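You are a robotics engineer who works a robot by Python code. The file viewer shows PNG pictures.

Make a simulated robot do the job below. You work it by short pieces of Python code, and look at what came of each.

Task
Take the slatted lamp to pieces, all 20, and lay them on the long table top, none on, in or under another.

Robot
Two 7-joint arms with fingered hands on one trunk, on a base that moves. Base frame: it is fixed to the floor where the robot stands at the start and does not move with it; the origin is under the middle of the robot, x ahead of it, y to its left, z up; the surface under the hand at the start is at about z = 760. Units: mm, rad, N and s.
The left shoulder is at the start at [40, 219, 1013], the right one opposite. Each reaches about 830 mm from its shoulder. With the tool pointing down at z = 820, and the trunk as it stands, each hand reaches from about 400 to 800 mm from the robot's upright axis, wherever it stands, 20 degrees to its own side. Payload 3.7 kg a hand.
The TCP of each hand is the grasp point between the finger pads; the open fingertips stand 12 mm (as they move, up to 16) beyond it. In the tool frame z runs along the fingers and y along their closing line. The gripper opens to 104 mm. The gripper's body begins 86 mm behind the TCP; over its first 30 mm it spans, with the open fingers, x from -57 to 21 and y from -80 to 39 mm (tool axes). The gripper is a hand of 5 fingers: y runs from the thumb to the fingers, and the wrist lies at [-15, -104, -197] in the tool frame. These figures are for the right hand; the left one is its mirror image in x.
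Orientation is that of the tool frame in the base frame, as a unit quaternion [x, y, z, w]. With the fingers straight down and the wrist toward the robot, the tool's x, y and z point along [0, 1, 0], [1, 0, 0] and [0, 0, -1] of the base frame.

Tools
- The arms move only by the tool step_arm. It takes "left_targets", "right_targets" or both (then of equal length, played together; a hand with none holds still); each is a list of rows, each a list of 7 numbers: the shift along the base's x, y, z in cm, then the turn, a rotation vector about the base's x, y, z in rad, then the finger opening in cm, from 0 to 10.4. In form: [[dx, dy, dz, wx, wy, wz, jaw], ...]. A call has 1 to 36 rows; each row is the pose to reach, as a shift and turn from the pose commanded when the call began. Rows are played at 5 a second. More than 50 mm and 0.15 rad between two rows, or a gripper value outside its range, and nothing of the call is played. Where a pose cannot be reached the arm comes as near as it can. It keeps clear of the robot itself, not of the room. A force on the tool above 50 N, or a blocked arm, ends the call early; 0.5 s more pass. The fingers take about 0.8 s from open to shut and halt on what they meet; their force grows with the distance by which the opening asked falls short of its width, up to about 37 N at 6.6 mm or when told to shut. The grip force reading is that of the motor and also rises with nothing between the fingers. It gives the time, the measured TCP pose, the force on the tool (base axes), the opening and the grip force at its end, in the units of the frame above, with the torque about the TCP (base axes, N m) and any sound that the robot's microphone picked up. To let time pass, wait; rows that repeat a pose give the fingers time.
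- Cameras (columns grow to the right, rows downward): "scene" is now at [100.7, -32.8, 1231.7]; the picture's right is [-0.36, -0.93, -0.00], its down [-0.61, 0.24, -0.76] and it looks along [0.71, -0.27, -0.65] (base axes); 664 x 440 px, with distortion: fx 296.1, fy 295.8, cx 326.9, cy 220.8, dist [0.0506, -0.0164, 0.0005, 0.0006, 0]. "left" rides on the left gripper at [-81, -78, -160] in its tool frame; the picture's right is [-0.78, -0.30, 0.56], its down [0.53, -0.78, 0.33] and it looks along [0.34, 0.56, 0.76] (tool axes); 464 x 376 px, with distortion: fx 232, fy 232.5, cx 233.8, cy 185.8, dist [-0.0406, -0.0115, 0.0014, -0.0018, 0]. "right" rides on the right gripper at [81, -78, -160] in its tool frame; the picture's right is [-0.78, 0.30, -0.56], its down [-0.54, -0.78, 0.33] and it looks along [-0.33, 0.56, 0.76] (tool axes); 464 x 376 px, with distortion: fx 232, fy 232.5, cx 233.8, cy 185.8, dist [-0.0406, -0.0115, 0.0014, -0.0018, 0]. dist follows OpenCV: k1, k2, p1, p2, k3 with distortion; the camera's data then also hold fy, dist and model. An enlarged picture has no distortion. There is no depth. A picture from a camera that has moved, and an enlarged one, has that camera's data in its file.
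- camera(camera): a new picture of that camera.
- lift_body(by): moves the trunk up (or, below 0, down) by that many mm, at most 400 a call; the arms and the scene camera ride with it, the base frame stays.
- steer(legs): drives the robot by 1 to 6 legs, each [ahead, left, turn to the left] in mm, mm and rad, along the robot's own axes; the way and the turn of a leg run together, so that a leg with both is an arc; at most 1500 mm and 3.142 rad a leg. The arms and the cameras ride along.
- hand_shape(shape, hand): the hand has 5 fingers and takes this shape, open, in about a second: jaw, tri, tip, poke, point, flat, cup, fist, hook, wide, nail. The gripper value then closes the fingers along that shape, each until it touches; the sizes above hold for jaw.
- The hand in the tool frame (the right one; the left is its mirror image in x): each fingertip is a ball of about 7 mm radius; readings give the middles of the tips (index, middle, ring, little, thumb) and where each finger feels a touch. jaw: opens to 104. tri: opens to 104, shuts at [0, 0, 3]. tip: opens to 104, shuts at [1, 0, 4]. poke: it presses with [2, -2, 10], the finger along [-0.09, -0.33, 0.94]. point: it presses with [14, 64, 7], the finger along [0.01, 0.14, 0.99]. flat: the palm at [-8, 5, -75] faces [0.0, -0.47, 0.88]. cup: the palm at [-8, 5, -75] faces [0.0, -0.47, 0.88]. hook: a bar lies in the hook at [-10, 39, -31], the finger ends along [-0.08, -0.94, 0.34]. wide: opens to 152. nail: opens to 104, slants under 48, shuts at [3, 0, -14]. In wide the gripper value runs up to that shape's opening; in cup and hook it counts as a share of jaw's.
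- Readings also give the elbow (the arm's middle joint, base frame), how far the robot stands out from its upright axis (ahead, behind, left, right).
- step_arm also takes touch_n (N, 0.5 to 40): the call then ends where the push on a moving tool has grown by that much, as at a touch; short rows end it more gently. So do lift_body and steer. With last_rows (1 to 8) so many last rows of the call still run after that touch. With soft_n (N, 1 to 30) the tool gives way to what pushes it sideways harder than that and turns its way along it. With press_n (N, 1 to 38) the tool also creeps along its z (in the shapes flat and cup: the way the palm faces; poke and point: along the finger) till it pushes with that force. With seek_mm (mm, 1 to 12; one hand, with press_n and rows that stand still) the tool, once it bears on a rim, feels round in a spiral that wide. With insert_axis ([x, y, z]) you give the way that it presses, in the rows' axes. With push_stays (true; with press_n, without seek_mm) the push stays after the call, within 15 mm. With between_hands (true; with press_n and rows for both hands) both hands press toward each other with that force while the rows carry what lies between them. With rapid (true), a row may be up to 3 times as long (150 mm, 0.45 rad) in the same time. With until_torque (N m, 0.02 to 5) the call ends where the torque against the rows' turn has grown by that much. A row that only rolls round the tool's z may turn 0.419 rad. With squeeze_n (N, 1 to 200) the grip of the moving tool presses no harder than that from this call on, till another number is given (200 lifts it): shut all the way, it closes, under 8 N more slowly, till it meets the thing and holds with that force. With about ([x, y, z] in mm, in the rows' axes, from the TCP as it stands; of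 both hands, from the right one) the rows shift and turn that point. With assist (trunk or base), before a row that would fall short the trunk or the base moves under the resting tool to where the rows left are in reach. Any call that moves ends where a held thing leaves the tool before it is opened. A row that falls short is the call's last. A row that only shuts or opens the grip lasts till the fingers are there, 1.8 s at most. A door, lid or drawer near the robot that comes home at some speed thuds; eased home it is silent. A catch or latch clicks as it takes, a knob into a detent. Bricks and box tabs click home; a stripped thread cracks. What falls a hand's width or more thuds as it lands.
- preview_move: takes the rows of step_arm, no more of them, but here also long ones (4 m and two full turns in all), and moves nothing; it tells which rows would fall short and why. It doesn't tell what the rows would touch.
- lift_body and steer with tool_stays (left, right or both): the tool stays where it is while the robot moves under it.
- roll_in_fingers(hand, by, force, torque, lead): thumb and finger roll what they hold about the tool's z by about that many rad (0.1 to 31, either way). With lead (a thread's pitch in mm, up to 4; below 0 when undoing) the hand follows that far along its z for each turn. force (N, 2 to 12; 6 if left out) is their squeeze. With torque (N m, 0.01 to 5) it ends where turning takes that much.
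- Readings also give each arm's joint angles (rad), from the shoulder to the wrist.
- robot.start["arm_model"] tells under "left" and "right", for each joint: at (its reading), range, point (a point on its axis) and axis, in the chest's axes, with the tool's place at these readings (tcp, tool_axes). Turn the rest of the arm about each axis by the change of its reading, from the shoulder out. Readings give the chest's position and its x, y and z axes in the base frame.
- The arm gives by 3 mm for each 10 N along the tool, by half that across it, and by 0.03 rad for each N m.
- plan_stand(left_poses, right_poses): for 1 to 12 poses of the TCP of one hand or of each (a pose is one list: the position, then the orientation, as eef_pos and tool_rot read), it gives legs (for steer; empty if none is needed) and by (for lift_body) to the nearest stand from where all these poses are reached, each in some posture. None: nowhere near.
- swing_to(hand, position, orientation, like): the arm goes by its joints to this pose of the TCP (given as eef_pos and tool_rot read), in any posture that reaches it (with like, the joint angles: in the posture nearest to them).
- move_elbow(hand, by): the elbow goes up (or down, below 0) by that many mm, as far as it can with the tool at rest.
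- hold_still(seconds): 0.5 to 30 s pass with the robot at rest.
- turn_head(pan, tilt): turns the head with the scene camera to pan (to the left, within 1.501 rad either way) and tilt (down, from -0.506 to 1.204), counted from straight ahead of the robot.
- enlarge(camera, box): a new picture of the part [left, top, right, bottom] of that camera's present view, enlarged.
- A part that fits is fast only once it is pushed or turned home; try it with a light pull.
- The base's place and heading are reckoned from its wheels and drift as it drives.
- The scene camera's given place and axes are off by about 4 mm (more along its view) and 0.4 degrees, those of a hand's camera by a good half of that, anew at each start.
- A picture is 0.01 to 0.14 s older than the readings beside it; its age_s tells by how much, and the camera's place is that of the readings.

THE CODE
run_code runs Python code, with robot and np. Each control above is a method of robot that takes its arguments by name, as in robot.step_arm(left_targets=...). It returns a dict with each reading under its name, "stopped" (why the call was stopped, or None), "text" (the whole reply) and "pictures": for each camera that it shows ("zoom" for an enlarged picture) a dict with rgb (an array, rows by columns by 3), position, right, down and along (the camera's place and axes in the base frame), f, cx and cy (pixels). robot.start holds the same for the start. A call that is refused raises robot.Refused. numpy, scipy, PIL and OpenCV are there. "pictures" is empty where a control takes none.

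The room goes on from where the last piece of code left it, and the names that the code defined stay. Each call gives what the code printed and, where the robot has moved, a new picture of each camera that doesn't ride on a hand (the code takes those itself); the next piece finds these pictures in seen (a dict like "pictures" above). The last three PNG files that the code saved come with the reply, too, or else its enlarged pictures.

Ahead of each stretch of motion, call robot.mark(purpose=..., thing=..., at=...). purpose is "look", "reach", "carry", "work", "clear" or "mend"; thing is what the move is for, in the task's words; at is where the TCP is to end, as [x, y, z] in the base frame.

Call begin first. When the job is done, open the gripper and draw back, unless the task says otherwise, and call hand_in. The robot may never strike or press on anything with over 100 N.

Request:
begin()

```text
The code runs in /workdir/runs/start0.
t: 0.0
left_eef_pos: [461.2, -35.7, 1049.1]
left_tool_rot: [0.707, 0.707, 0.0, -0.001]
left_contact_force: [0.6, -0.6, -0.7]
left_wrist_torque: [0.03, 0.0, -0.01]
left_finger_gap: 103.8
left_finger_force: 0.0
left_shape: jaw
left_fingertips: [[-6.1, 58.3, 3.8], [11.2, 59.4, 4.1], [28.3, 59.8, -0.2], [42.8, 57.4, -19.4], [0.3, -59.7, 2.5]]
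left_joint angles: [1.836, 0.119, -1.098, 1.576, 1.162, -1.967, 1.285]
left_elbow: [342.8, 236.5, 1107.2]
right_eef_pos: [368.1, -327.7, 1064.6]
right_tool_rot: [0.707, 0.707, 0.001, -0.001]
right_contact_force: [0.3, -0.1, 0.6]
right_wrist_torque: [-0.01, -0.02, -0.01]
right_finger_gap: 103.5
right_finger_force: 0.0
right_shape: jaw
right_fingertips: [[6.4, 58.6, 3.4], [-10.7, 58.2, 3.5], [-27.6, 58.9, -0.2], [-43.2, 57.5, -19.1], [-0.1, -59.4, 1.6]]
right_joint angles: [0.119, 2.018, 0.532, 2.033, -1.243, 1.37, -2.484]
right_elbow: [40.0, -500.7, 1158.8]
trunk travel left (down, up): [-250.0, 221.0]
robot x, y, heading: [1.4, -0.7, 0.0]
stands out: [537.0, 419.0, 304.0, 581.0]
chest position: [0.3, -1.7, 1013.3]
chest axes: [[1.0, 0.0, -0.0008], [0.0, 1.0, 0.0018], [0.0008, -0.0018, 1.0]]
head pan, tilt: [-0.367, 0.712]
at 0 s; pictures: scene
```

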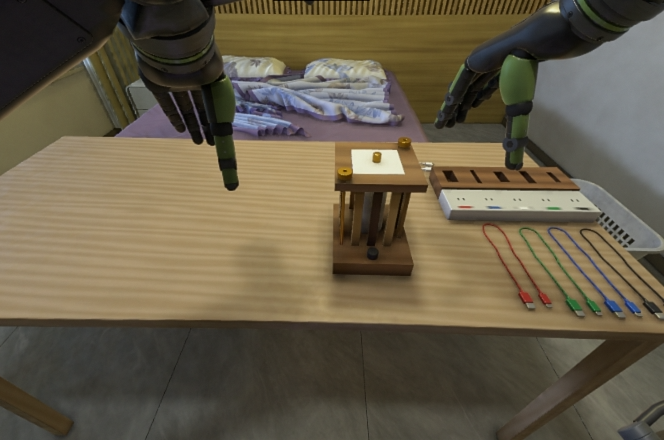

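```python
print(robot.start.keys())
print({k:v for k,v in robot.start['pictures']['scene'].items() if k!='rgb'})
r=robot.enlarge(camera='scene',box=[310,125,450,285])
print({k:v for k,v in r['pictures']['zoom'].items() if k!='rgb'}, r['pictures']['zoom']['rgb'].shape)
r=robot.enlarge(camera='scene',box=[325,130,435,210])
r=robot.enlarge(camera='scene',box=[320,190,430,280])
print(robot.start['arm_model'])
```

```text
dict_keys(['stopped', 'text', 't', 'left_eef_pos', 'left_tool_rot', 'left_contact_force', 'left_wrist_torque', 'left_finger_gap', 'left_finger_force', 'left_shape', 'left_fingertips', 'left_joint angles', 'left_elbow', 'right_eef_pos', 'right_tool_rot', 'right_contact_force', 'right_wrist_torque', 'right_finger_gap', 'right_finger_force', 'right_shape', 'right_fingertips', 'right_joint angles', 'right_elbow', 'trunk travel left (down, up)', 'robot x, y, heading', 'stands out', 'chest position', 'chest axes', 'head pan, tilt', 'pictures', 'arm_model'])
{'position': array([ 100.7,  -32.8, 1231.7]), 'right': array([-0.3578, -0.9338, -0.0014]), 'down': array([-0.6105,  0.2351, -0.7563]), 'along': array([ 0.7065, -0.2698, -0.6543]), 'f': 296.1, 'cx': 326.9, 'cy': 220.8, 'fy': 295.8, 'dist': array([ 0.0506, -0.0164,  0.0005,  0.0006,  0.    ]), 'model': 'radial', 'age_s': 0.021}
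{'position': array([ 100.7,  -32.8, 1231.7]), 'right': array([-0.3578, -0.9338, -0.0014]), 'down': array([-0.6105,  0.2351, -0.7563]), 'along': array([ 0.7065, -0.2698, -0.6543]), 'f': 817.6, 'cx': 186.8, 'cy': 263.4, 'age_s': 0.021} (441, 664, 3)
{'left': {'at': [1.83661, 0.11781, -1.09746, 1.57656, 1.16291, -1.96734, 1.28509], 'range': [[-1.15192, 2.96706], [-0.40143, 2.56563], [-2.56563, 2.56563], [0.03491, 2.51327], [-2.86234, 2.86234], [-2.00713, 2.00713], [-3.00197, 3.00197]], 'point': [[39.2, 152.4, 0.3], [39.2, 221.0, 0.2], [130.4, 232.2, 25.1], [342.7, 240.8, 92.5], [359.6, 160.2, 141.6], [354.7, -15.7, 234.6], [387.8, -15.8, 190.7]], 'axis': [[0.0, -1.0, 0.0018], [-0.2633, 0.0017, 0.9647], [-0.958, -0.1181, -0.2613], [0.2861, -0.4543, -0.8437], [0.0246, 0.8837, -0.4675], [-0.7658, -0.2839, -0.577], [-0.6022, 0.002, 0.7983]], 'slides': [False, False, False, False, False, False, False], 'tcp': [459.3, -31.2, 37.5], 'tool_axes': [[-0.0005, 1.0, -0.0029], [1.0, 0.0005, 0.0005], [0.0005, -0.0029, -1.0]]}, 'right': {'at': [0.11938, 2.01743, 0.53198, 2.03366, -1.24215, 1.36956, -2.48291], 'range': [[-1.15192, 2.96706], [-0.40143, 2.56563], [-2.56563, 2.56563], [0.03491, 2.51327], [-2.86234, 2.86234], [-2.00713, 2.00713], [-3.00197, 3.00197]], 'point': [[39.2, -148.8, 0.9], [39.2, -217.3, 1.0], [34.3, -303.1, 42.0], [38.8, -498.8, 148.7], [114.4, -456.8, 190.1], [261.6, -337.4, 251.0], [294.8, -337.6, 207.1]], 'axis': [[0.0, -1.0, 0.0018], [-0.9928, -0.0002, -0.1198], [-0.0518, -0.9011, 0.4305], [-0.5967, 0.3735, 0.7102], [0.7397, 0.5993, 0.3062], [-0.4872, 0.7907, -0.3707], [0.6028, -0.0027, -0.7979]], 'slides': [False, False, False, False, False, False, False], 'tcp': [366.3, -323.0, 53.9], 'tool_axes': [[0.0015, 1.0, -0.0022], [1.0, -0.0015, 0.0012], [0.0012, -0.0022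, -1.0]]}}
at 0 s; pictures: 002_zoom.png, 003_zoom.png, 004_zoom.png
```

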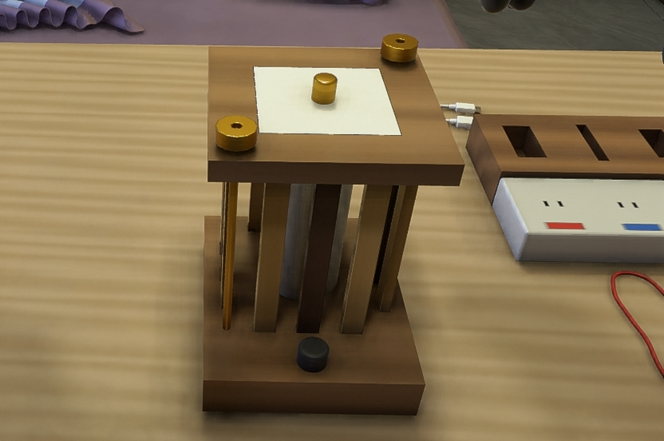

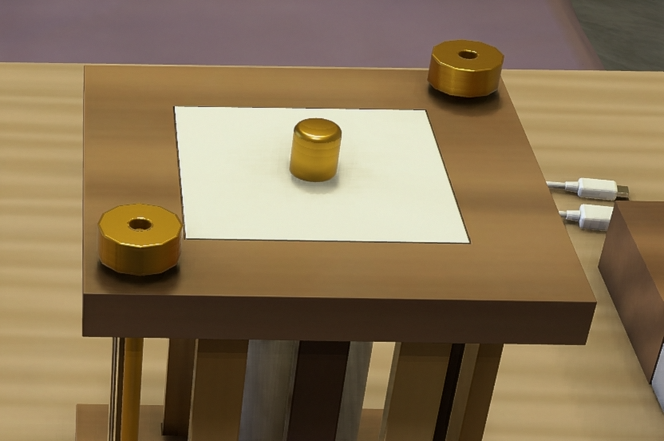

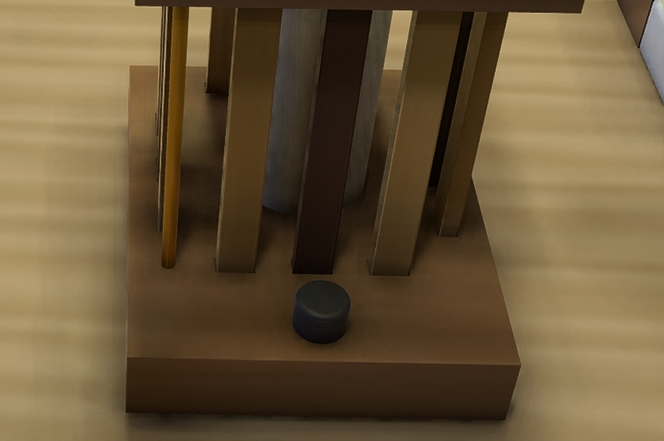

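```python
from PIL import Image
import cv2
def save(p,name,scale=1):
    im=Image.fromarray(p['rgb'].astype(np.uint8))
    if scale!=1: im=im.resize((int(im.width*scale),int(im.height*scale)),Image.LANCZOS)
    im.save(name)
def info(p): print({k:(np.round(v,4).tolist() if hasattr(v,'tolist') else v) for k,v in p.items() if k!='rgb'})
L0=robot.camera(camera='left')['pictures']['left']; R0=robot.camera(camera='right')['pictures']['right']
S0=robot.camera(camera='scene')['pictures']['scene']
info(L0);info(R0)
save(L0,'l.png',2);save(R0,'r.png',2);save(S0,'s.png',2)
```

```text
{'position': [383.5, -115.5, 1208.7], 'right': [-0.2952, -0.7768, -0.5564], 'down': [-0.7771, 0.5339, -0.3332], 'along': [0.5558, 0.3341, -0.7612], 'f': 232.0, 'cx': 233.8, 'cy': 185.8, 'fy': 232.5, 'dist': [-0.0406, -0.0115, 0.0014, -0.0018, 0.0], 'model': 'radial', 'age_s': 0.052}
{'position': [290.8, -247.2, 1223.7], 'right': [0.2954, -0.7778, 0.5547], 'down': [-0.7772, -0.5333, -0.3339], 'along': [0.5555, -0.3325, -0.7622], 'f': 232.0, 'cx': 233.8, 'cy': 185.8, 'fy': 232.5, 'dist': [-0.0406, -0.0115, 0.0014, -0.0018, 0.0], 'model': 'radial', 'age_s': 0.023}
at 0 s; pictures: l.png, r.png, s.png
```

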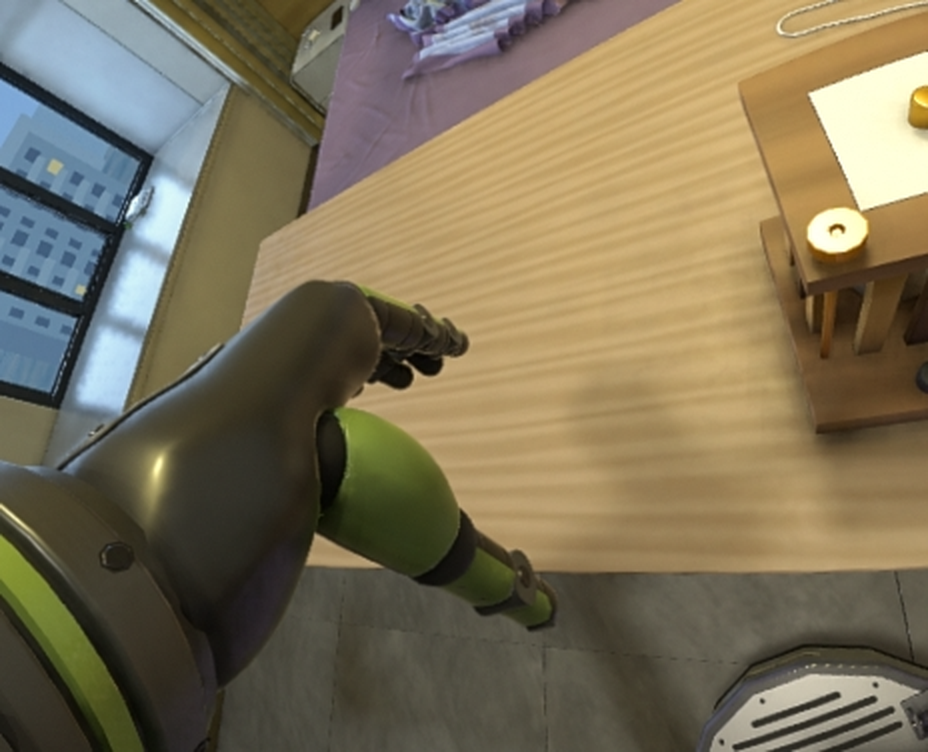

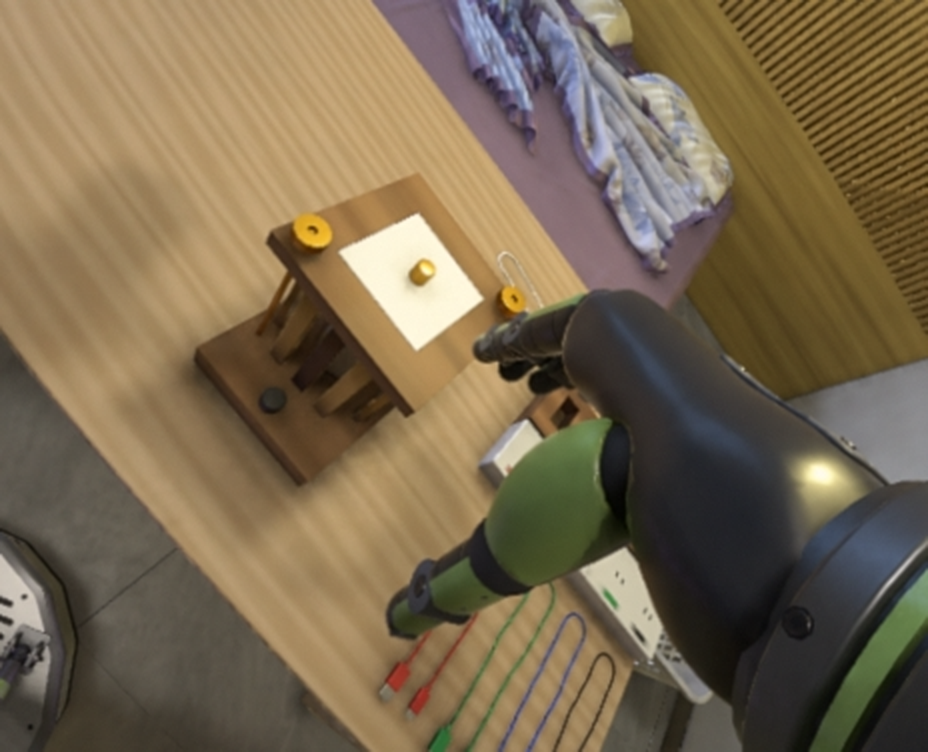

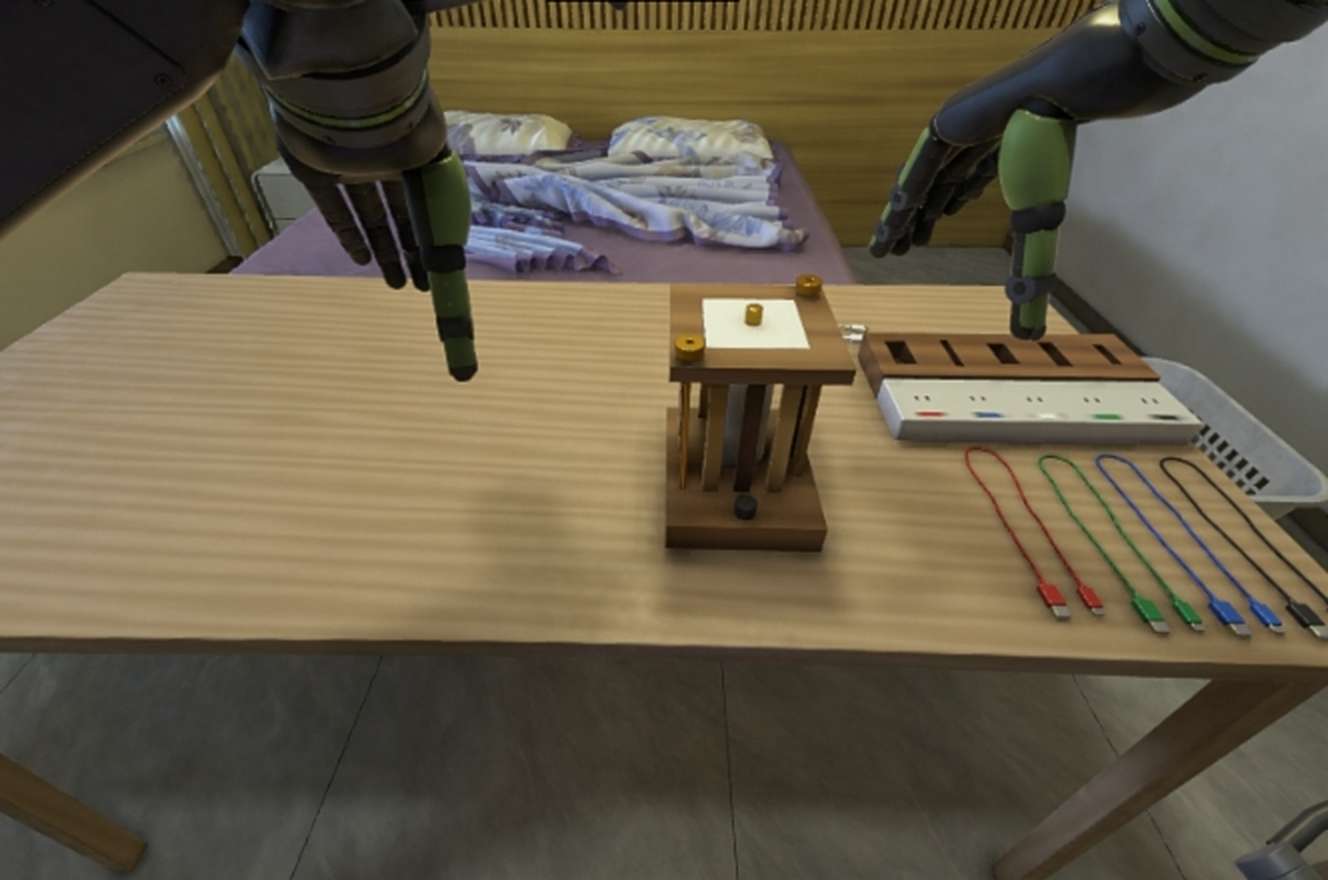

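```python
def zoom(cam,box,name=None):
    p=robot.enlarge(camera=cam,box=box)['pictures']['zoom']
    if name: save(p,name)
    return p
ZS=zoom('scene',[300,130,460,285])
ZR=zoom('right',[85,75,275,250])
ZL=zoom('left',[340,0,464,225])
for p in (ZS,ZR,ZL): info(p); print(p['rgb'].shape)
save(ZS,'a.png',2);save(ZR,'b.png',2);save(ZL,'c.png',2)
```

```text
{'position': [100.7, -32.8, 1231.7], 'right': [-0.3578, -0.9338, -0.0014], 'down': [-0.6105, 0.2351, -0.7563], 'along': [0.7065, -0.2698, -0.6543], 'f': 843.7, 'cx': 182.4, 'cy': 257.8, 'age_s': 0.021}
(441, 664, 3)
{'position': [290.8, -247.2, 1223.7], 'right': [0.2954, -0.7778, 0.5547], 'down': [-0.7772, -0.5333, -0.3339], 'along': [0.5555, -0.3325, -0.7622], 'f': 490.8, 'cx': 349.9, 'cy': 242.1, 'age_s': 0.023}
(380, 464, 3)
{'position': [383.5, -115.5, 1208.7], 'right': [-0.2952, -0.7768, -0.5564], 'down': [-0.7771, 0.5339, -0.3332], 'along': [0.5558, 0.3341, -0.7612], 'f': 333.1, 'cx': 64.8, 'cy': 320.5, 'age_s': 0.052}
(380, 464, 3)
at 0 s; pictures: a.png, b.png, c.png
```

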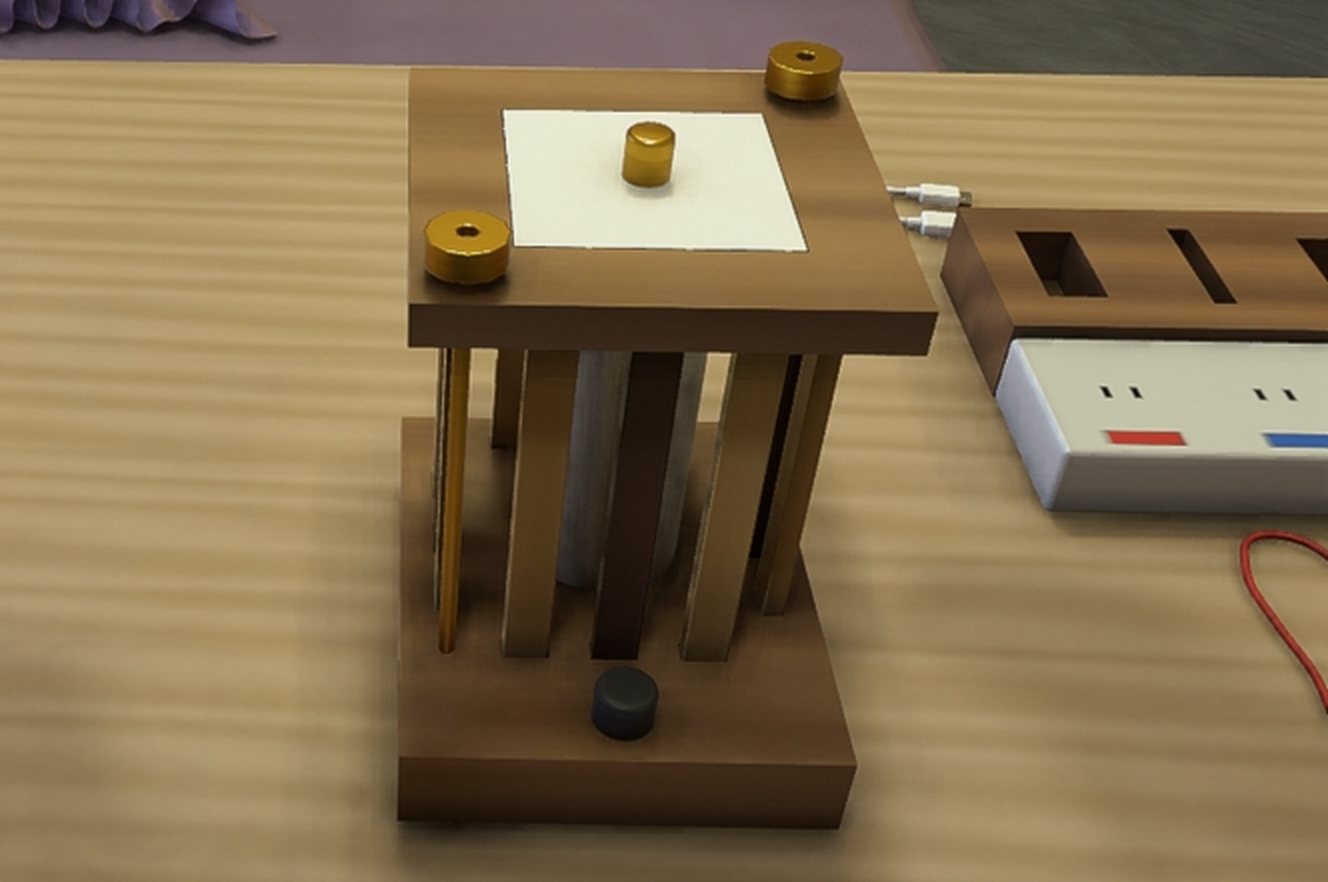

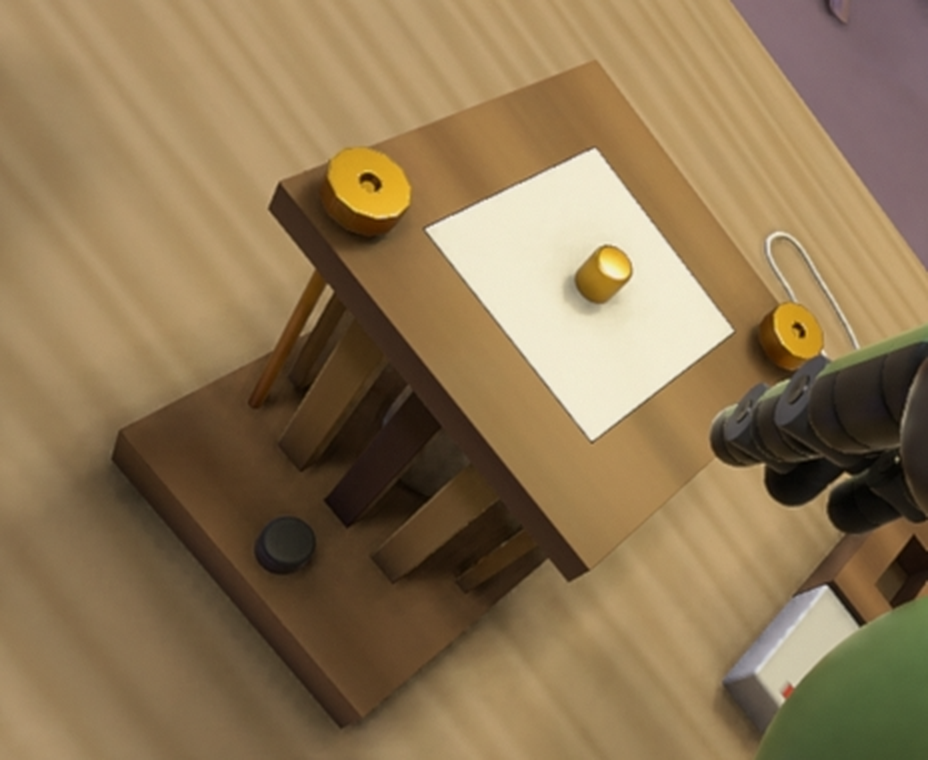

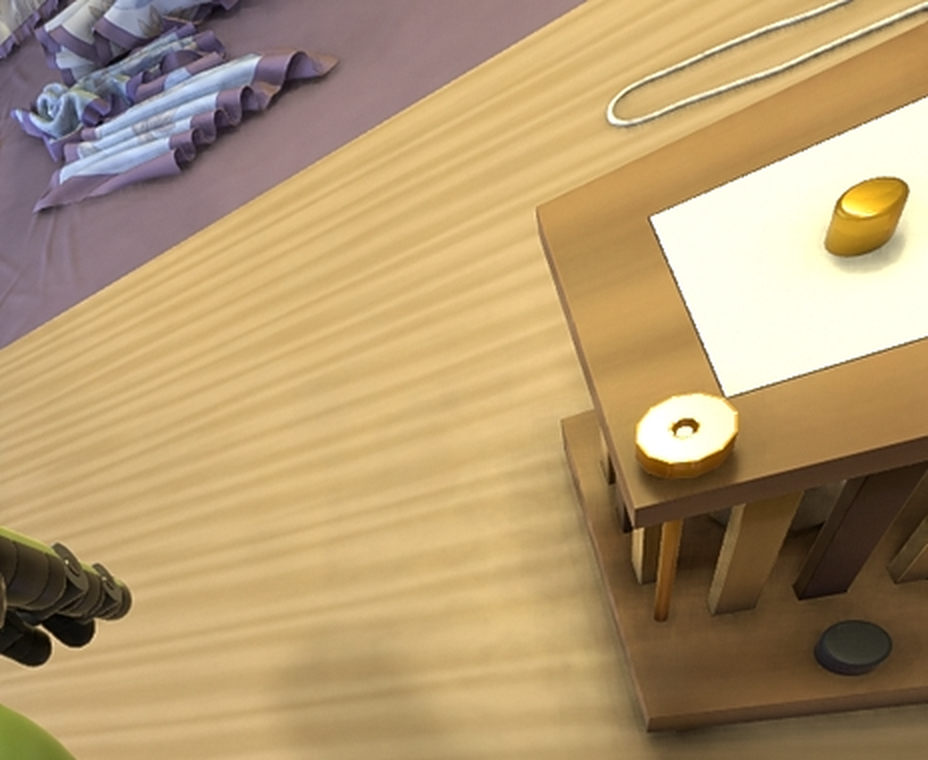

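```python
def ray(p,u,v,s=1):
    u=(u+.5)/s-.5; v=(v+.5)/s-.5
    if 'dist' in p:
        K=np.array([[p['f'],0,p['cx']],[0,p['fy'],p['cy']],[0,0,1]])
        x,y=cv2.undistortPoints(np.array([[[u,v]]],float),K,np.array(p['dist']))[0,0]
    else: x,y=(u-p['cx'])/p['f'],(v-p['cy'])/p['f']
    d=x*np.array(p['right'])+y*np.array(p['down'])+np.array(p['along'])
    return np.array(p['position'],float),d/np.linalg.norm(d)
def onz(p,u,v,z,s=1):
    o,d=ray(p,u,v,s); return o+d*(z-o[2])/d[2]
def tri(rays):
    A=np.zeros((3,3));b=np.zeros(3)
    for o,d in rays:
        M=np.eye(3)-np.outer(d,d);A+=M;b+=M@o
    X=np.linalg.solve(A,b)
    return X,[np.linalg.norm(np.cross(X-o,d)) for o,d in rays]
def proj(p,X,s=1):
    X=np.atleast_2d(X)-np.array(p['position'])
    c=np.stack([X@p['right'],X@p['down'],X@p['along']],1)
    if 'dist' in p:
        K=np.array([[p['f'],0,p['cx']],[0,p['fy'],p['cy']],[0,0,1]])
        uv=cv2.projectPoints(c,np.zeros(3),np.zeros(3),K,np.array(p['dist']))[0][:,0]
    else: uv=c[:,:2]/c[:,2:]*p['f']+[p['cx'],p['cy']]
    return (uv+.5)*s-.5
np.set_printoptions(precision=1,suppress=True,linewidth=160)
obs={
'topNL':[(409,303),(280,183),(637,511)],
'topNR':[(937,311),(588,568),None],
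'topFL':[(409,68),(596,60),(537,208)],
'lidNL':[(514,246),(425,229),(726,396)],
'lidNR':[(807,251),(592,442),None],
'lidFL':[(502,110),(596,148),(650,217)],
'lidFR':[(763,114),(735,331),None],
'nut1':[(467,231),(370,183),(685,427)],
'nut2':[(805,56),(798,329),None],
'knob':[(651,133),(614,262),(873,198)],
'baseNL':[(399,757),(121,431),(646,720)],
'baseNR':[(856,765),(360,718),None],
'baseNLb':[(398,820),(111,458),(648,732)],
'baseNRb':[(840,828),(342,727),None],
'baseFL':[(402,418),None,(561,420)],
'rod1':[(447,651),(256,404),(661,620)],
'sw':[(626,688),(289,542),(855,642)],
's1L':[(504,656),(278,442),(714,613)],
's1R':[(548,657),(301,469),(754,607)],
's2L':[(592,658),(325,500),(800,599)],
's2R':[(637,659),(347,526),(845,592)],
's3L':[(682,660),(373,556),(897,582)],
's3R':[(727,661),(393,582),None],
}
P={}
for k,v in obs.items():
    X,e=tri([ray(p,*uv,2) for p,uv in zip((ZS,ZR,ZL),v) if uv]);P[k]=X
    print(k,X,np.array(e))
for n,uv in dict(FL=(126,272),FR=(1050,287),Nl=(0,636),Nm=(660,646),Nr=(1327,664),L=(0,352),R=(1327,577),F=(600,281)).items():
    print(n,onz(S0,*uv,760,2))
```

```text
topNL [ 495.3 -197.9  948.3] [1.2 1.2 1.7]
topNR [ 436.  -342.   947.6] [2.5 2.5]
topFL [ 639.9 -256.3  949.1] [1.7 1.4 2.3]
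lidNL [ 514.4 -240.9  948.3] [1.8 1.8 2.4]
lidNR [ 479.  -324.6  947.5] [2. 2.]
lidFL [ 598.2 -274.8  948.9] [1.9 1.6 2.4]
lidFR [ 561.9 -358.2  948.8] [2.4 2.4]
nut1 [ 505.  -220.1  963.2] [1.4 1.5 2.1]
nut2 [ 568.9 -377.   964.3] [2.3 2.3]
knob [ 537.8 -299.4  965.4] [2.4 2.1 2.1]
baseNL [ 465.2 -184.5  780.1] [1.5 2.  2.2]
baseNR [ 404.2 -329.9  780.5] [2.2 2.2]
baseNLb [ 464.9 -184.9  746.9] [2.4 3.2 4.1]
baseNRb [ 405.9 -331.6  743.5] [2.8 2.8]
baseFL [ 652.7 -263.   772.8] [1.7 1.7]
rod1 [ 507.1 -220.8  781. ] [2.1 2.6 2.8]
sw [ 452.7 -265.6  797.5] [2.  2.6 3.5]
s1L [ 496.2 -238.9  782.8] [2.6 3.2 4. ]
s1R [ 490.1 -253.6  782.8] [2.7 3.4 3.5]
s2L [ 483.8 -269.5  782.1] [2.4 2.9 3.8]
s2R [ 477.4 -284.   782.7] [2.7 3.3 3.5]
s3L [ 471.7 -300.8  781.3] [2.6 3.  3.7]
s3R [ 465.3 -313.7  780.3] [2.6 2.6]
FL [1369.4  473.7  760. ]
FR [ 744.8 -995.5  760. ]
Nl [574.5 390.7 760. ]
Nm [ 355.8 -135.1  760. ]
Nr [ 149.5 -644.9  760. ]
L [1128.2  571.1  760. ]
R [ 205.2 -744.1  760. ]
F [1051.4 -293.6  760. ]
at 0 s; pictures: none, as the robot has not moved
```

```python
from scipy.spatial.transform import Rotation as Rot
from scipy.optimize import least_squares
def corr(p,e):
    # e: 3 shift in camera axes, 3 rot in camera axes
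    Rm=np.stack([p['right'],p['down'],p['along']],1)
    U,_,Vt=np.linalg.svd(Rm);Rm=U@Vt
    q=dict(p);q['position']=np.array(p['position'])+Rm@e[:3]
    R2=Rm@Rot.from_rotvec(e[3:]).as_matrix()
    q['right'],q['down'],q['along']=R2.T
    return q
names=['cx','cy','yaw','zt','ht','hl','rn','zn','zk','zb','z0','bf','bb','bw','swa','zsw','sa','sp','sw']
x0=[538,-299,-.389,948,78,45,60,963,965,781,748,110,78,78,92,797,64,33,8]
def model(m):
    m=dict(zip(names,m));g=lambda k:m[k]
    ht,hl,rn=m['ht'],m['hl'],m['rn']
    D={'topNL':(-ht,ht,m['zt']),'topNR':(-ht,-ht,m['zt']),'topFL':(ht,ht,m['zt']),
    'lidNL':(-hl,hl,m['zt']),'lidNR':(-hl,-hl,m['zt']),'lidFL':(hl,hl,m['zt']),'lidFR':(hl,-hl,m['zt']),
    'nut1':(-rn,rn,m['zn']),'nut2':(rn,-rn,m['zn']),'knob':(0,0,m['zk']),
    'baseNL':(-m['bf'],m['bw'],m['zb']),'baseNR':(-m['bf'],-m['bw'],m['zb']),'baseNLb':(-m['bf'],m['bw'],m['z0']),'baseNRb':(-m['bf'],-m['bw'],m['z0']),
    'baseFL':(m['bb'],m['bw'],m['zb']),'rod1':(-rn-1,rn,m['zb']),'sw':(-m['swa'],0,m['zsw'])}
    for i,l in enumerate((1,0,-1)):
        D[f's{i+1}L']=(-m['sa'],l*m['sp']+m['sw'],m['zb']);D[f's{i+1}R']=(-m['sa'],l*m['sp']-m['sw'],m['zb'])
    Rz=Rot.from_rotvec([0,0,m['yaw']]).as_matrix()
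    return {k:Rz@np.array(v)+[m['cx'],m['cy'],0] for k,v in D.items()}
sig=np.array([2.3,2.3,4,.004,.004,.004]+[1.3,1.3,2.2,.0025,.0025,.0025]*2)
def res(x):
    M=model(x[:len(names)]);e=x[len(names):]
    cams=[corr(p,e[6*i:6*i+6]) for i,p in enumerate((ZS,ZR,ZL))]
    r=[]
    for k,v in obs.items():
        for c,uv in zip(cams,v):
            if uv: r+=list((proj(c,M[k],2)[0]-uv)/1.5)
    return np.r_[r,e/sig]
s=least_squares(res,np.r_[x0,np.zeros(18)],loss='soft_l1',x_scale='jac')
print({n:round(v,3) for n,v in zip(names,s.x)})
print(np.round(s.x[len(names):]/sig,2)); print(np.round(s.fun[:-18],1))
cov=np.linalg.inv(s.jac.T@s.jac);print(np.sqrt(np.diag(cov))[:len(names)])
E={'scene':s.x[-18:-12],'right':s.x[-12:-6],'left':s.x[-6:]}
```

```text
{'cx': np.float64(538.485), 'cy': np.float64(-298.625), 'yaw': np.float64(-0.385), 'zt': np.float64(949.32), 'ht': np.float64(77.823), 'hl': np.float64(45.341), 'rn': np.float64(60.891), 'zn': np.float64(963.671), 'zk': np.float64(965.029), 'zb': np.float64(788.574), 'z0': np.float64(755.518), 'bf': np.float64(113.532), 'bb': np.float64(78.221), 'bw': np.float64(77.949), 'swa': np.float64(93.955), 'zsw': np.float64(803.683), 'sa': np.float64(64.306), 'sp': np.float64(32.557), 'sw': np.float64(7.83)}
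[-0.1 -0.1  2.3  1.5  0.1 -1.2  0.6  0.2 -0.2 -0.5 -0.2  0.2 -0.3  0.5  0.4 -1.1 -1.1  1.6]
[-0.1  0.1  0.2 -1.  -0.5 -2.2  0.3 -0.2  1.2  0.4  0.6 -0.1  0.  -0.1  0.1 -0.5 -0.1  0.5 -0.6  0.   0.3  1.1  0.1 -0.2 -0.4 -0.2  0.2  0.2 -0.7 -0.1  0.1
  0.4 -1.1 -0.3 -0.7  0.3 -0.1  0.6  0.8 -0.6  0.7 -0.1  0.1  0.1  0.4  0.7 -0.4 -0.  -0.1  1.  -0.5 -0.7  0.2  0.1 -1.1 -0.7  2.4 -0.8  0.9  0.4  1.3 -0.8
 -0.1 -0.4  0.4  0.1 -0.2  0.9 -0.4 -0.2 -0.8  0.6  0.2 -0.3  0.2  0.2 -0.  -0.2 -1.9  0.2  0.4 -0.5  0.6  0.6  0.7 -1.4  0.4  0.3 -0.4  0.3  0.3  0.6 -0.6
  1.1 -0.9  0.1  0.1  0.9 -0.2  0.4  0.8 -0.   0.3 -0.2 -0.2  0.3 -0.4 -0.2  0.5  0.4 -0.3 -0.3  0.7 -0.3 -0.9 -0.3 -0.8  0.4 -0.5 -0.5  0.4  0.1]
[3.  2.  0.  3.3 0.9 0.5 0.7 3.2 3.2 5.3 5.7 1.3 1.4 1.  1.3 5.2 0.8 0.4 0.2]
at 0 s; pictures: none, as the robot has not moved
```

```python
def cz(cam,box): return corr(zoom(cam,box),E[cam])
A=cz('scene',[325,150,395,200]);B=cz('right',[125,95,205,160]);C=cz('left',[390,85,464,150])
for p in (A,B,C): print(p['f'],p['rgb'].shape)
save(A,'a.png',2);save(B,'b.png',2);save(C,'c.png',2)
```

```text
2613.2 (441, 664, 3)
1318.4 (380, 464, 3)
1174.0 (380, 464, 3)
at 0 s; pictures: a.png, b.png, c.png
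```

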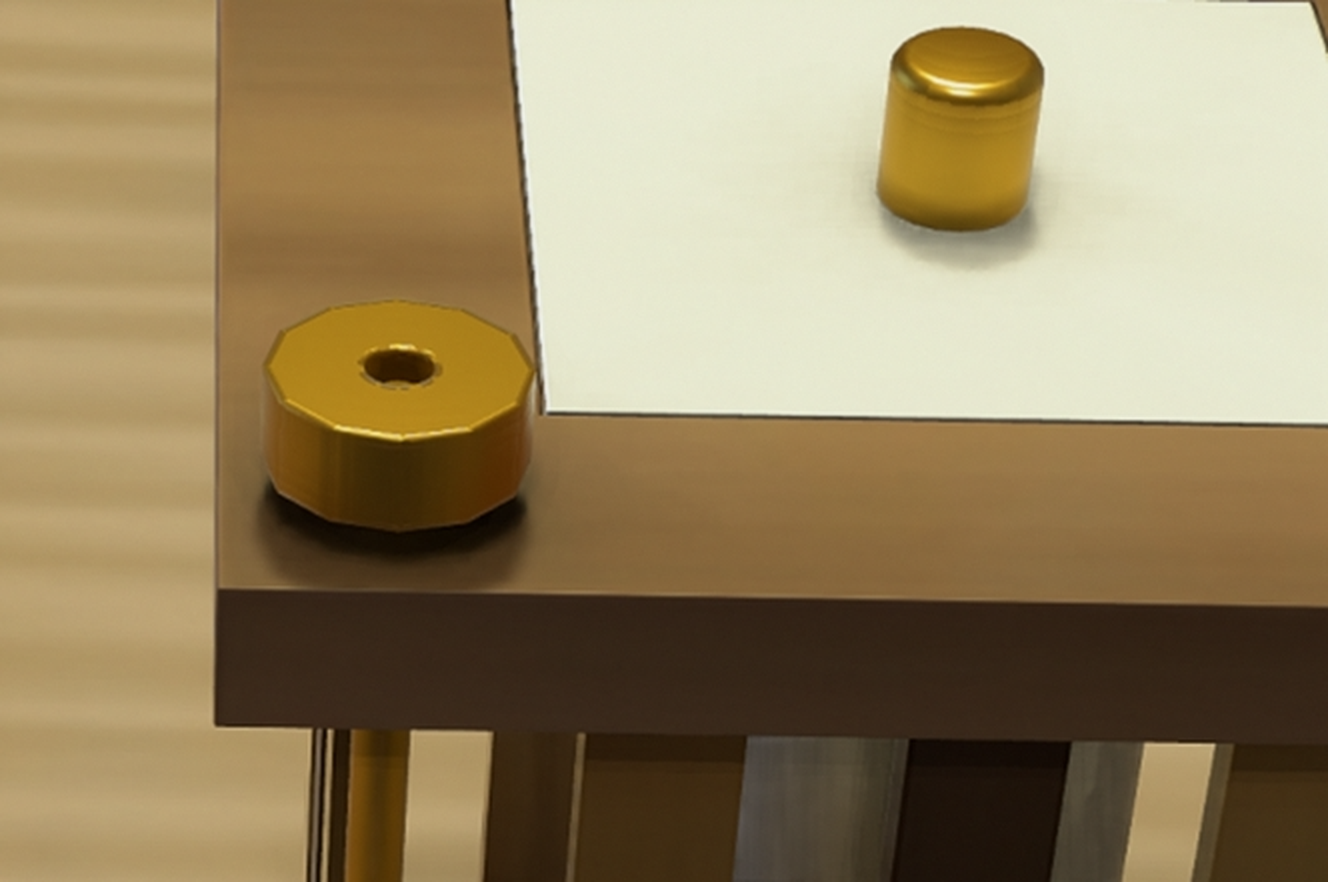

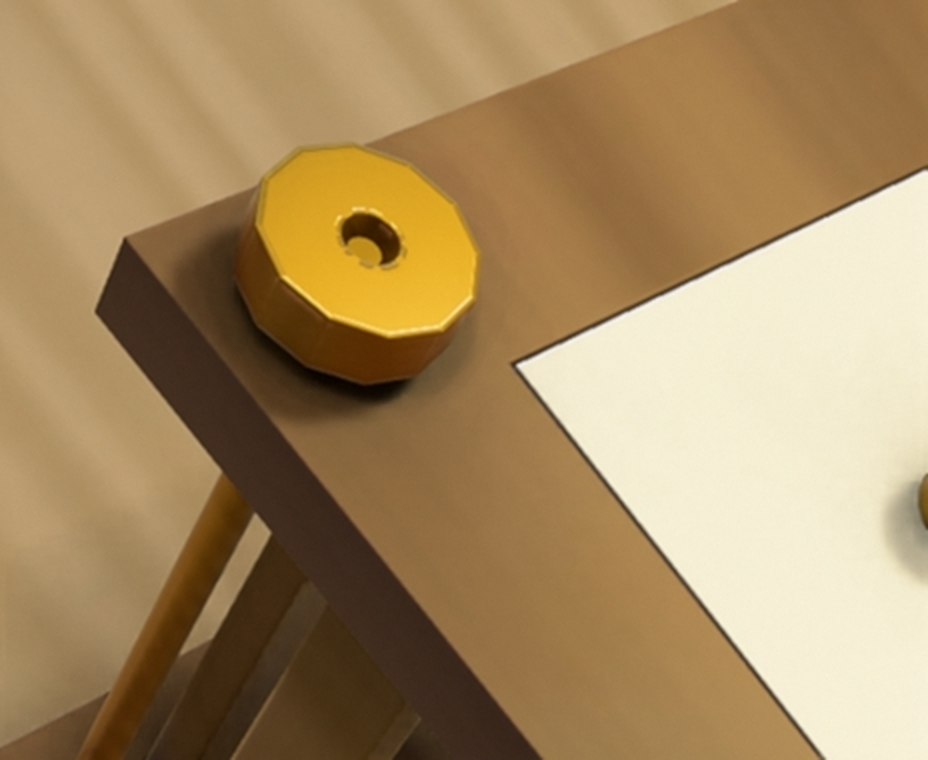

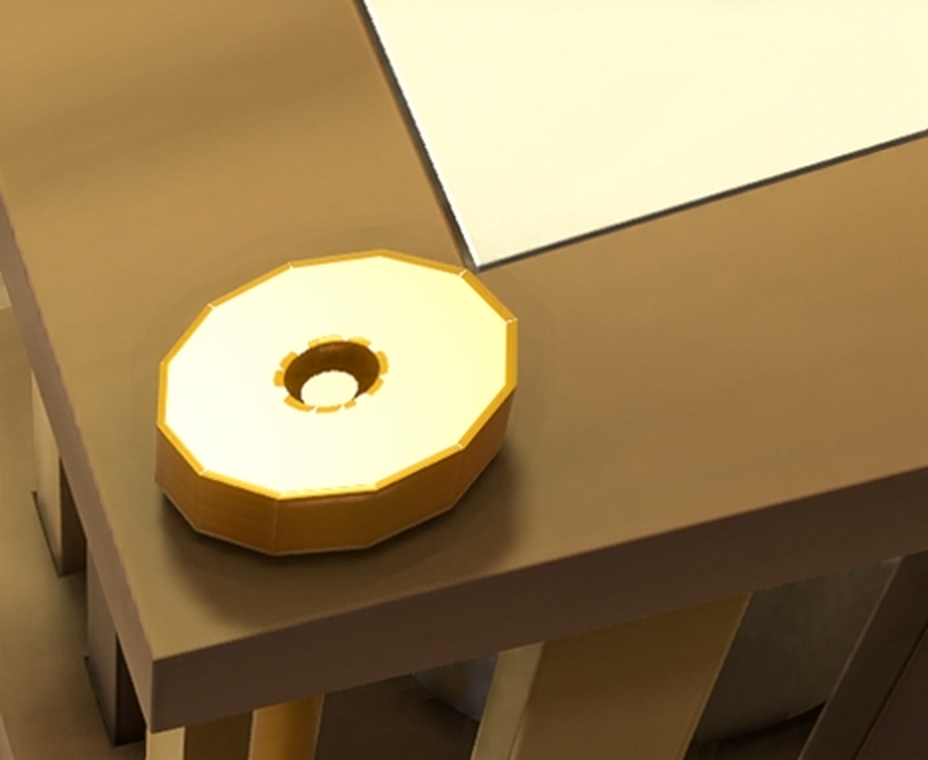

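```python
AM=robot.start['arm_model']
ST=dict(robot.start)
def upd(r):
    for k,v in r.items():
        if k not in('pictures',): ST[k]=v
    return r
def fk(h,q,chest=None,full=False):
    m=AM[h];T=np.eye(3);t=np.zeros(3);pts=[];axs=[]
    for i in range(7):
        a=np.array(m['axis'][i]);a=a/np.linalg.norm(a);p=np.array(m['point'][i])
        pts.append(T@p+t);axs.append(T@a)
        Ri=Rot.from_rotvec(a*(q[i]-m['at'][i])).as_matrix()
        t=T@(p-Ri@p)+t;T=T@Ri
    cp,cR=chest if chest else (np.array(ST['chest position']),np.array(ST['chest axes']).T)
    pos=cR@(T@np.array(m['tcp'])+t)+cp;Rm=cR@T@np.array(m['tool_axes']).T
    if full: return pos,Rm,np.array(pts)@cR.T+cp,np.array(axs)@cR.T
    return pos,Rm
def ik(h,pos,Rm,q0,chest=None,it=60):
    q=np.array(q0,float);rg=np.array(AM[h]['range']);mid=rg.mean(1);hw=(rg[:,1]-rg[:,0])/2
    for _ in range(it):
        p,Rc,pts,axs=fk(h,q,chest,True)
        e=np.r_[(pos-p)/300,Rot.from_matrix(Rm@Rc.T).as_rotvec()]
        J=np.r_[np.cross(axs,p-pts).T/300,axs.T]
        Jp=J.T@np.linalg.inv(J@J.T+1e-3*np.eye(6))
        u=(q-mid)/hw
        dq=Jp@e+(np.eye(7)-Jp@J)@(-0.15*u**5)
        n=np.abs(dq).max()
        if n>.3:dq*=.3/n
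        q=np.clip(q+dq,rg[:,0]+.01,rg[:,1]-.01)
        if n<1e-3:break
    p,Rc,pts,axs=fk(h,q,chest,True)
    return q,np.linalg.norm(pos-p),np.linalg.norm(Rot.from_matrix(Rm@Rc.T).as_rotvec()),np.min(np.minimum(q-rg[:,0],rg[:,1]-q)),pts[3]
for h in('left','right'): print(fk(h,ST[h+'_joint angles'])[0],ST[h+'_eef_pos'])
YAW=-0.385;LC=np.array([538.5,-298.6,0])
def Rz(a): return Rot.from_rotvec([0,0,a]).as_matrix()
def W(a,l,z): return Rz(YAW)@np.array([a,l,0.])+LC+[0,0,z]
def Linv(X): return Rz(-YAW)@(np.array(X)-LC)
RD=np.array([[0,1,0],[1,0,0],[0,0,-1.]]).T
def tool(yaw,tilt=0,pitch=0):
    # yaw: heading of tool y in the lamp frame (deg); tilt about tool y; pitch about tool x
    return Rz(YAW+np.radians(yaw))@RD@Rot.from_rotvec([0,np.radians(tilt),0]).as_matrix()@Rot.from_rotvec([np.radians(pitch),0,0]).as_matrix()
for n,uv in dict(FL=(126,272),FR=(1050,287),Nl=(0,636),Nm=(660,646),Nr=(1327,664),strip=(895,441),red=(967,455),redp=(1055,618),blockFL=(858,365)).items():
    print(n,Linv(onz(corr(S0,E['scene']),*uv,757,2)))
print(tool(0,45)[:,2])
for h,sg in(('right',1),('left',-1)):
  for nm,pos,Rm in [('front',W(-62,0,925),tool(0,45*sg)),('back',W(62,0,925),tool(0,45*sg)),
     ('L',W(0,62,925),tool(90*sg,45*sg)),('R',W(0,-62,925),tool(90*sg,45*sg)),
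     ('L-',W(0,62,925),tool(90*sg,-45*sg)),('R-',W(0,-62,925),tool(90*sg,-45*sg)),
     ('L2',W(0,62,925),tool(-90*sg,45*sg)),('R2',W(0,-62,925),tool(-90*sg,45*sg)),
     ('place',W(-100,200,768),tool(90*sg,-45*sg)),('place2',W(-100,400,768),tool(90*sg,-45*sg)),('place3',W(-100,400,768),tool(45*sg,-45*sg)),('place4',W(-100,400,768),tool(0,-45*sg))]:
    q,ep,er,mg,el=ik(h,pos,Rm,ST[h+'_joint angles'])
    print(h,nm,round(ep,1),round(er,2),round(mg,2),el,np.round(q,2).tolist())
```

```text
[ 460.3  -32.4 1050.2] [461.2, -35.7, 1049.1]
[ 366.8 -325.2 1066.4] [368.1, -327.7, 1064.6]
FL [ 486.6 1028.5  757. ]
FR [ 476.  -574.8  757. ]
Nl [-219.2  647.8  757. ]
Nm [-221.5   82.2  757. ]
Nr [-218.5 -468.8  757. ]
strip [  59.3 -198.8  757. ]
red [  35.8 -274.9  757. ]
redp [-182.4 -268.9  757. ]
blockFL [ 226.9 -194.1  757. ]
[ 0.3  0.7 -0.7]
right front 0.0 0.0 0.38 [  78.3 -522.4 1100.4] [-0.21, 1.86, 0.19, 2.13, -1.78, 0.48, -1.6]
right back 0.0 0.0 0.37 [ 164.8 -492.6 1116.2] [-0.78, 2.07, 0.61, 1.6, -1.1, 0.37, -2.26]
right L 259.2 0.72 0.01 [ 289.8 -377.8 1128.7] [-1.14, 2.56, 1.59, 0.25, -0.39, 2.0, -2.99]
right R 252.0 0.91 0.01 [ 290.6 -377.9 1126.7] [-1.14, 2.56, 1.48, 0.04, -0.3, 2.0, -2.99]
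right L- 0.0 0.0 0.07 [ 181.6 -404.4 1229.5] [-0.51, 2.5, 0.28, 1.95, -2.4, 0.09, -2.59]
right R- 40.8 1.05 0.01 [ 102.8 -525.7 1068.7] [-0.7, 1.79, 0.84, 1.92, -1.48, 0.67, -2.99]
right L2 90.8 0.23 0.01 [ 279.8 -380.9 1144.5] [-1.03, 2.56, 0.95, 1.69, -1.79, 1.82, 0.22]
right R2 0.0 0.0 0.03 [ 237.8 -390.  1194.1] [-0.77, 2.54, 0.64, 1.94, -1.85, 1.63, 0.18]
right place 63.7 0.14 0.01 [ 292.9 -382.4 1114.5] [-1.14, 2.56, 0.81, 2.07, -2.85, 0.82, -2.2]
right place2 312.3 0.59 0.01 [ 292.9 -380.7 1117.4] [-1.14, 2.56, 0.98, 1.78, -2.68, 0.94, -2.16]
right place3 415.1 0.96 0.01 [ 292.7 -380.  1118.8] [-1.14, 2.56, 1.06, 1.67, -2.16, 1.61, -1.67]
right place4 455.5 1.16 0.01 [ 292.7 -380.  1118.8] [-1.14, 2.56, 1.06, 1.25, -1.56, 1.82, -1.35]
left front 0.0 0.0 0.32 [352.9 174.5 985.2] [1.46, -0.08, -1.28, 1.29, 1.17, -0.87, 1.27]
left back 152.8 0.2 0.01 [ 325.5   83.4 1041.5] [1.63, -0.39, -0.94, 0.04, 1.55, -0.82, 0.3]
left L 169.9 0.32 0.11 [ 339.5  114.2 1014.7] [1.53, -0.29, -0.83, 0.34, 1.72, -1.88, -0.65]
left R 221.4 0.49 0.01 [ 326.6   84.7 1036.3] [1.6, -0.39, -0.83, 0.06, 1.73, -1.75, -0.68]
left L- 0.0 0.0 0.28 [ 351.9  160.9 1016.9] [1.57, -0.12, -1.33, 1.06, 1.48, -0.81, -1.07]
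left R- 64.5 0.09 0.01 [ 324.1   80.  1039. ] [1.65, -0.39, -1.42, 0.73, 1.52, -0.73, -1.02]
left L2 176.2 0.26 0.01 [ 324.7   80.  1030. ] [1.62, -0.39, -1.45, 0.69, 0.55, -1.79, 2.64]
left R2 365.3 0.57 0.01 [ 323.8   79.9 1041.7] [1.66, -0.39, -1.49, 0.52, 0.63, -1.88, 2.76]
left place 0.0 0.0 0.84 [323.  337.9 932.6] [1.29, 0.45, -1.51, 1.67, 1.28, -0.57, -0.99]
left place2 0.0 0.0 1.08 [265.1 404.1 887.4] [1.02, 0.67, -0.99, 1.43, 1.74, -0.93, -1.81]
left place3 0.0 0.0 0.72 [281.3 404.6 923.1] [1.2, 0.68, -1.39, 1.79, 0.55, -0.86, -0.09]
left place4 0.0 0.0 0.46 [342.  299.2 957.8] [1.39, 0.32, -1.64, 1.56, 0.43, -1.54, 0.67]
at 0 s; pictures: none, as the robot has not moved
```

```python
import time
def stand(a,l,hd,dz=0):
    return (W(a,l,1013+dz),Rz(YAW+np.radians(hd)))
seedL=[1.3,0.45,-1.4,1.6,1.2,-0.8,0.0]
def ev(h,pos,Rm,ch,seeds):
    best=None
    for s_ in seeds:
        q,ep,er,mg,el=ik(h,pos,Rm,s_,ch,40)
        sc=mg if (ep<2 and er<.02) else -ep/300-er
        if best is None or sc>best[0]: best=(sc,q,el)
    return best
t0=time.time()
for (a,l,hd,dz) in [(-570,0,0,0),(-570,-80,0,0),(-570,-80,0,100),(-570,-160,0,100),(-560,-100,22,100),(-560,-200,22,100),(-560,0,-20,100)]:
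    ch=stand(a,l,hd,dz);out=[]
    for nm,ps,Rm in [('FB lit',[(-62,33),(62,-33)],tool(0,-45)),('FB idx',[(-62,33),(62,-33)],tool(0,50)),
                     ('LR lit+90',[(-33,62),(33,-62)],tool(90,-45)),('LR lit-90',[(-33,62),(33,-62)],tool(-90,-45)),('LR idx-90',[(-33,62),(33,-62)],tool(-90,50)),('down',[(-61,61),(61,-61)],tool(-45,0))]:
        out.append(nm+' '+str([round(float(ev('left',W(*p,930),Rm,ch,[seedL,seedL[:6]+[2.]])[0]),2) for p in ps]))
    for nm,ps,Rm in [('P idx',[(-100,180),(-100,450)],tool(-90,45)),('P lit',[(-100,180),(-100,450)],tool(0,-40)),('P lit-90',[(-100,180),(-100,450)],tool(-90,-40))]:
        out.append(nm+' '+str([round(float(ev('left',W(*p,768),Rm,ch,[seedL])[0]),2) for p in ps]))
    print((a,l,hd,dz),' | '.join(out))
print(time.time()-t0)
```

```text
(-570, 0, 0, 0) FB lit [0.53, 0.81] | FB idx [0.2, -0.54] | LR lit+90 [-0.16, -0.02] | LR lit-90 [-0.21, -0.46] | LR idx-90 [0.52, 0.75] | down [0.79, 0.43] | P idx [0.35, 0.29] | P lit [0.48, 0.49] | P lit-90 [0.15, -0.36]
(-570, -80, 0, 0) FB lit [0.54, 0.99] | FB idx [0.25, 0.18] | LR lit+90 [0.04, -0.04] | LR lit-90 [-0.29, -0.43] | LR idx-90 [0.5, 0.83] | down [0.76, 0.65] | P idx [0.45, 0.25] | P lit [0.6, 0.63] | P lit-90 [0.02, -0.51]
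(-570, -80, 0, 100) FB lit [0.54, 1.0] | FB idx [0.23, 0.19] | LR lit+90 [0.13, 0.04] | LR lit-90 [-0.2, -0.41] | LR idx-90 [0.5, 0.83] | down [0.69, 0.69] | P idx [0.61, 0.46] | P lit [0.77, 0.63] | P lit-90 [-0.04, -0.52]
(-570, -160, 0, 100) FB lit [0.61, 1.12] | FB idx [0.23, 0.34] | LR lit+90 [0.24, 0.14] | LR lit-90 [-0.28, -0.4] | LR idx-90 [0.56, 0.78] | down [0.73, 0.88] | P idx [0.73, 0.11] | P lit [0.78, -0.15] | P lit-90 [-0.14, -0.72]
(-560, -100, 22, 100) FB lit [0.88, 0.42] | FB idx [0.17, -0.7] | LR lit+90 [0.1, -0.33] | LR lit-90 [-0.47, -0.71] | LR idx-90 [0.83, 0.5] | down [0.75, -0.13] | P idx [0.92, 0.25] | P lit [1.08, -0.15] | P lit-90 [-0.33, -0.81]
(-560, -200, 22, 100) FB lit [1.01, 0.54] | FB idx [0.35, -0.17] | LR lit+90 [0.25, 0.18] | LR lit-90 [-0.56, -0.69] | LR idx-90 [0.94, 0.7] | down [0.85, 0.22] | P idx [0.87, -0.25] | P lit [1.06, -0.42] | P lit-90 [-0.46, -1.08]
(-560, 0, -20, 100) FB lit [0.21, 0.74] | FB idx [0.18, 0.19] | LR lit+90 [0.09, 0.04] | LR lit-90 [0.18, -0.15] | LR idx-90 [0.18, 0.56] | down [0.37, 0.93] | P idx [0.29, 0.21] | P lit [0.13, 0.8] | P lit-90 [0.4, -0.19]
5.49967360496521
at 0 s; pictures: none, as the robot has not moved
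```

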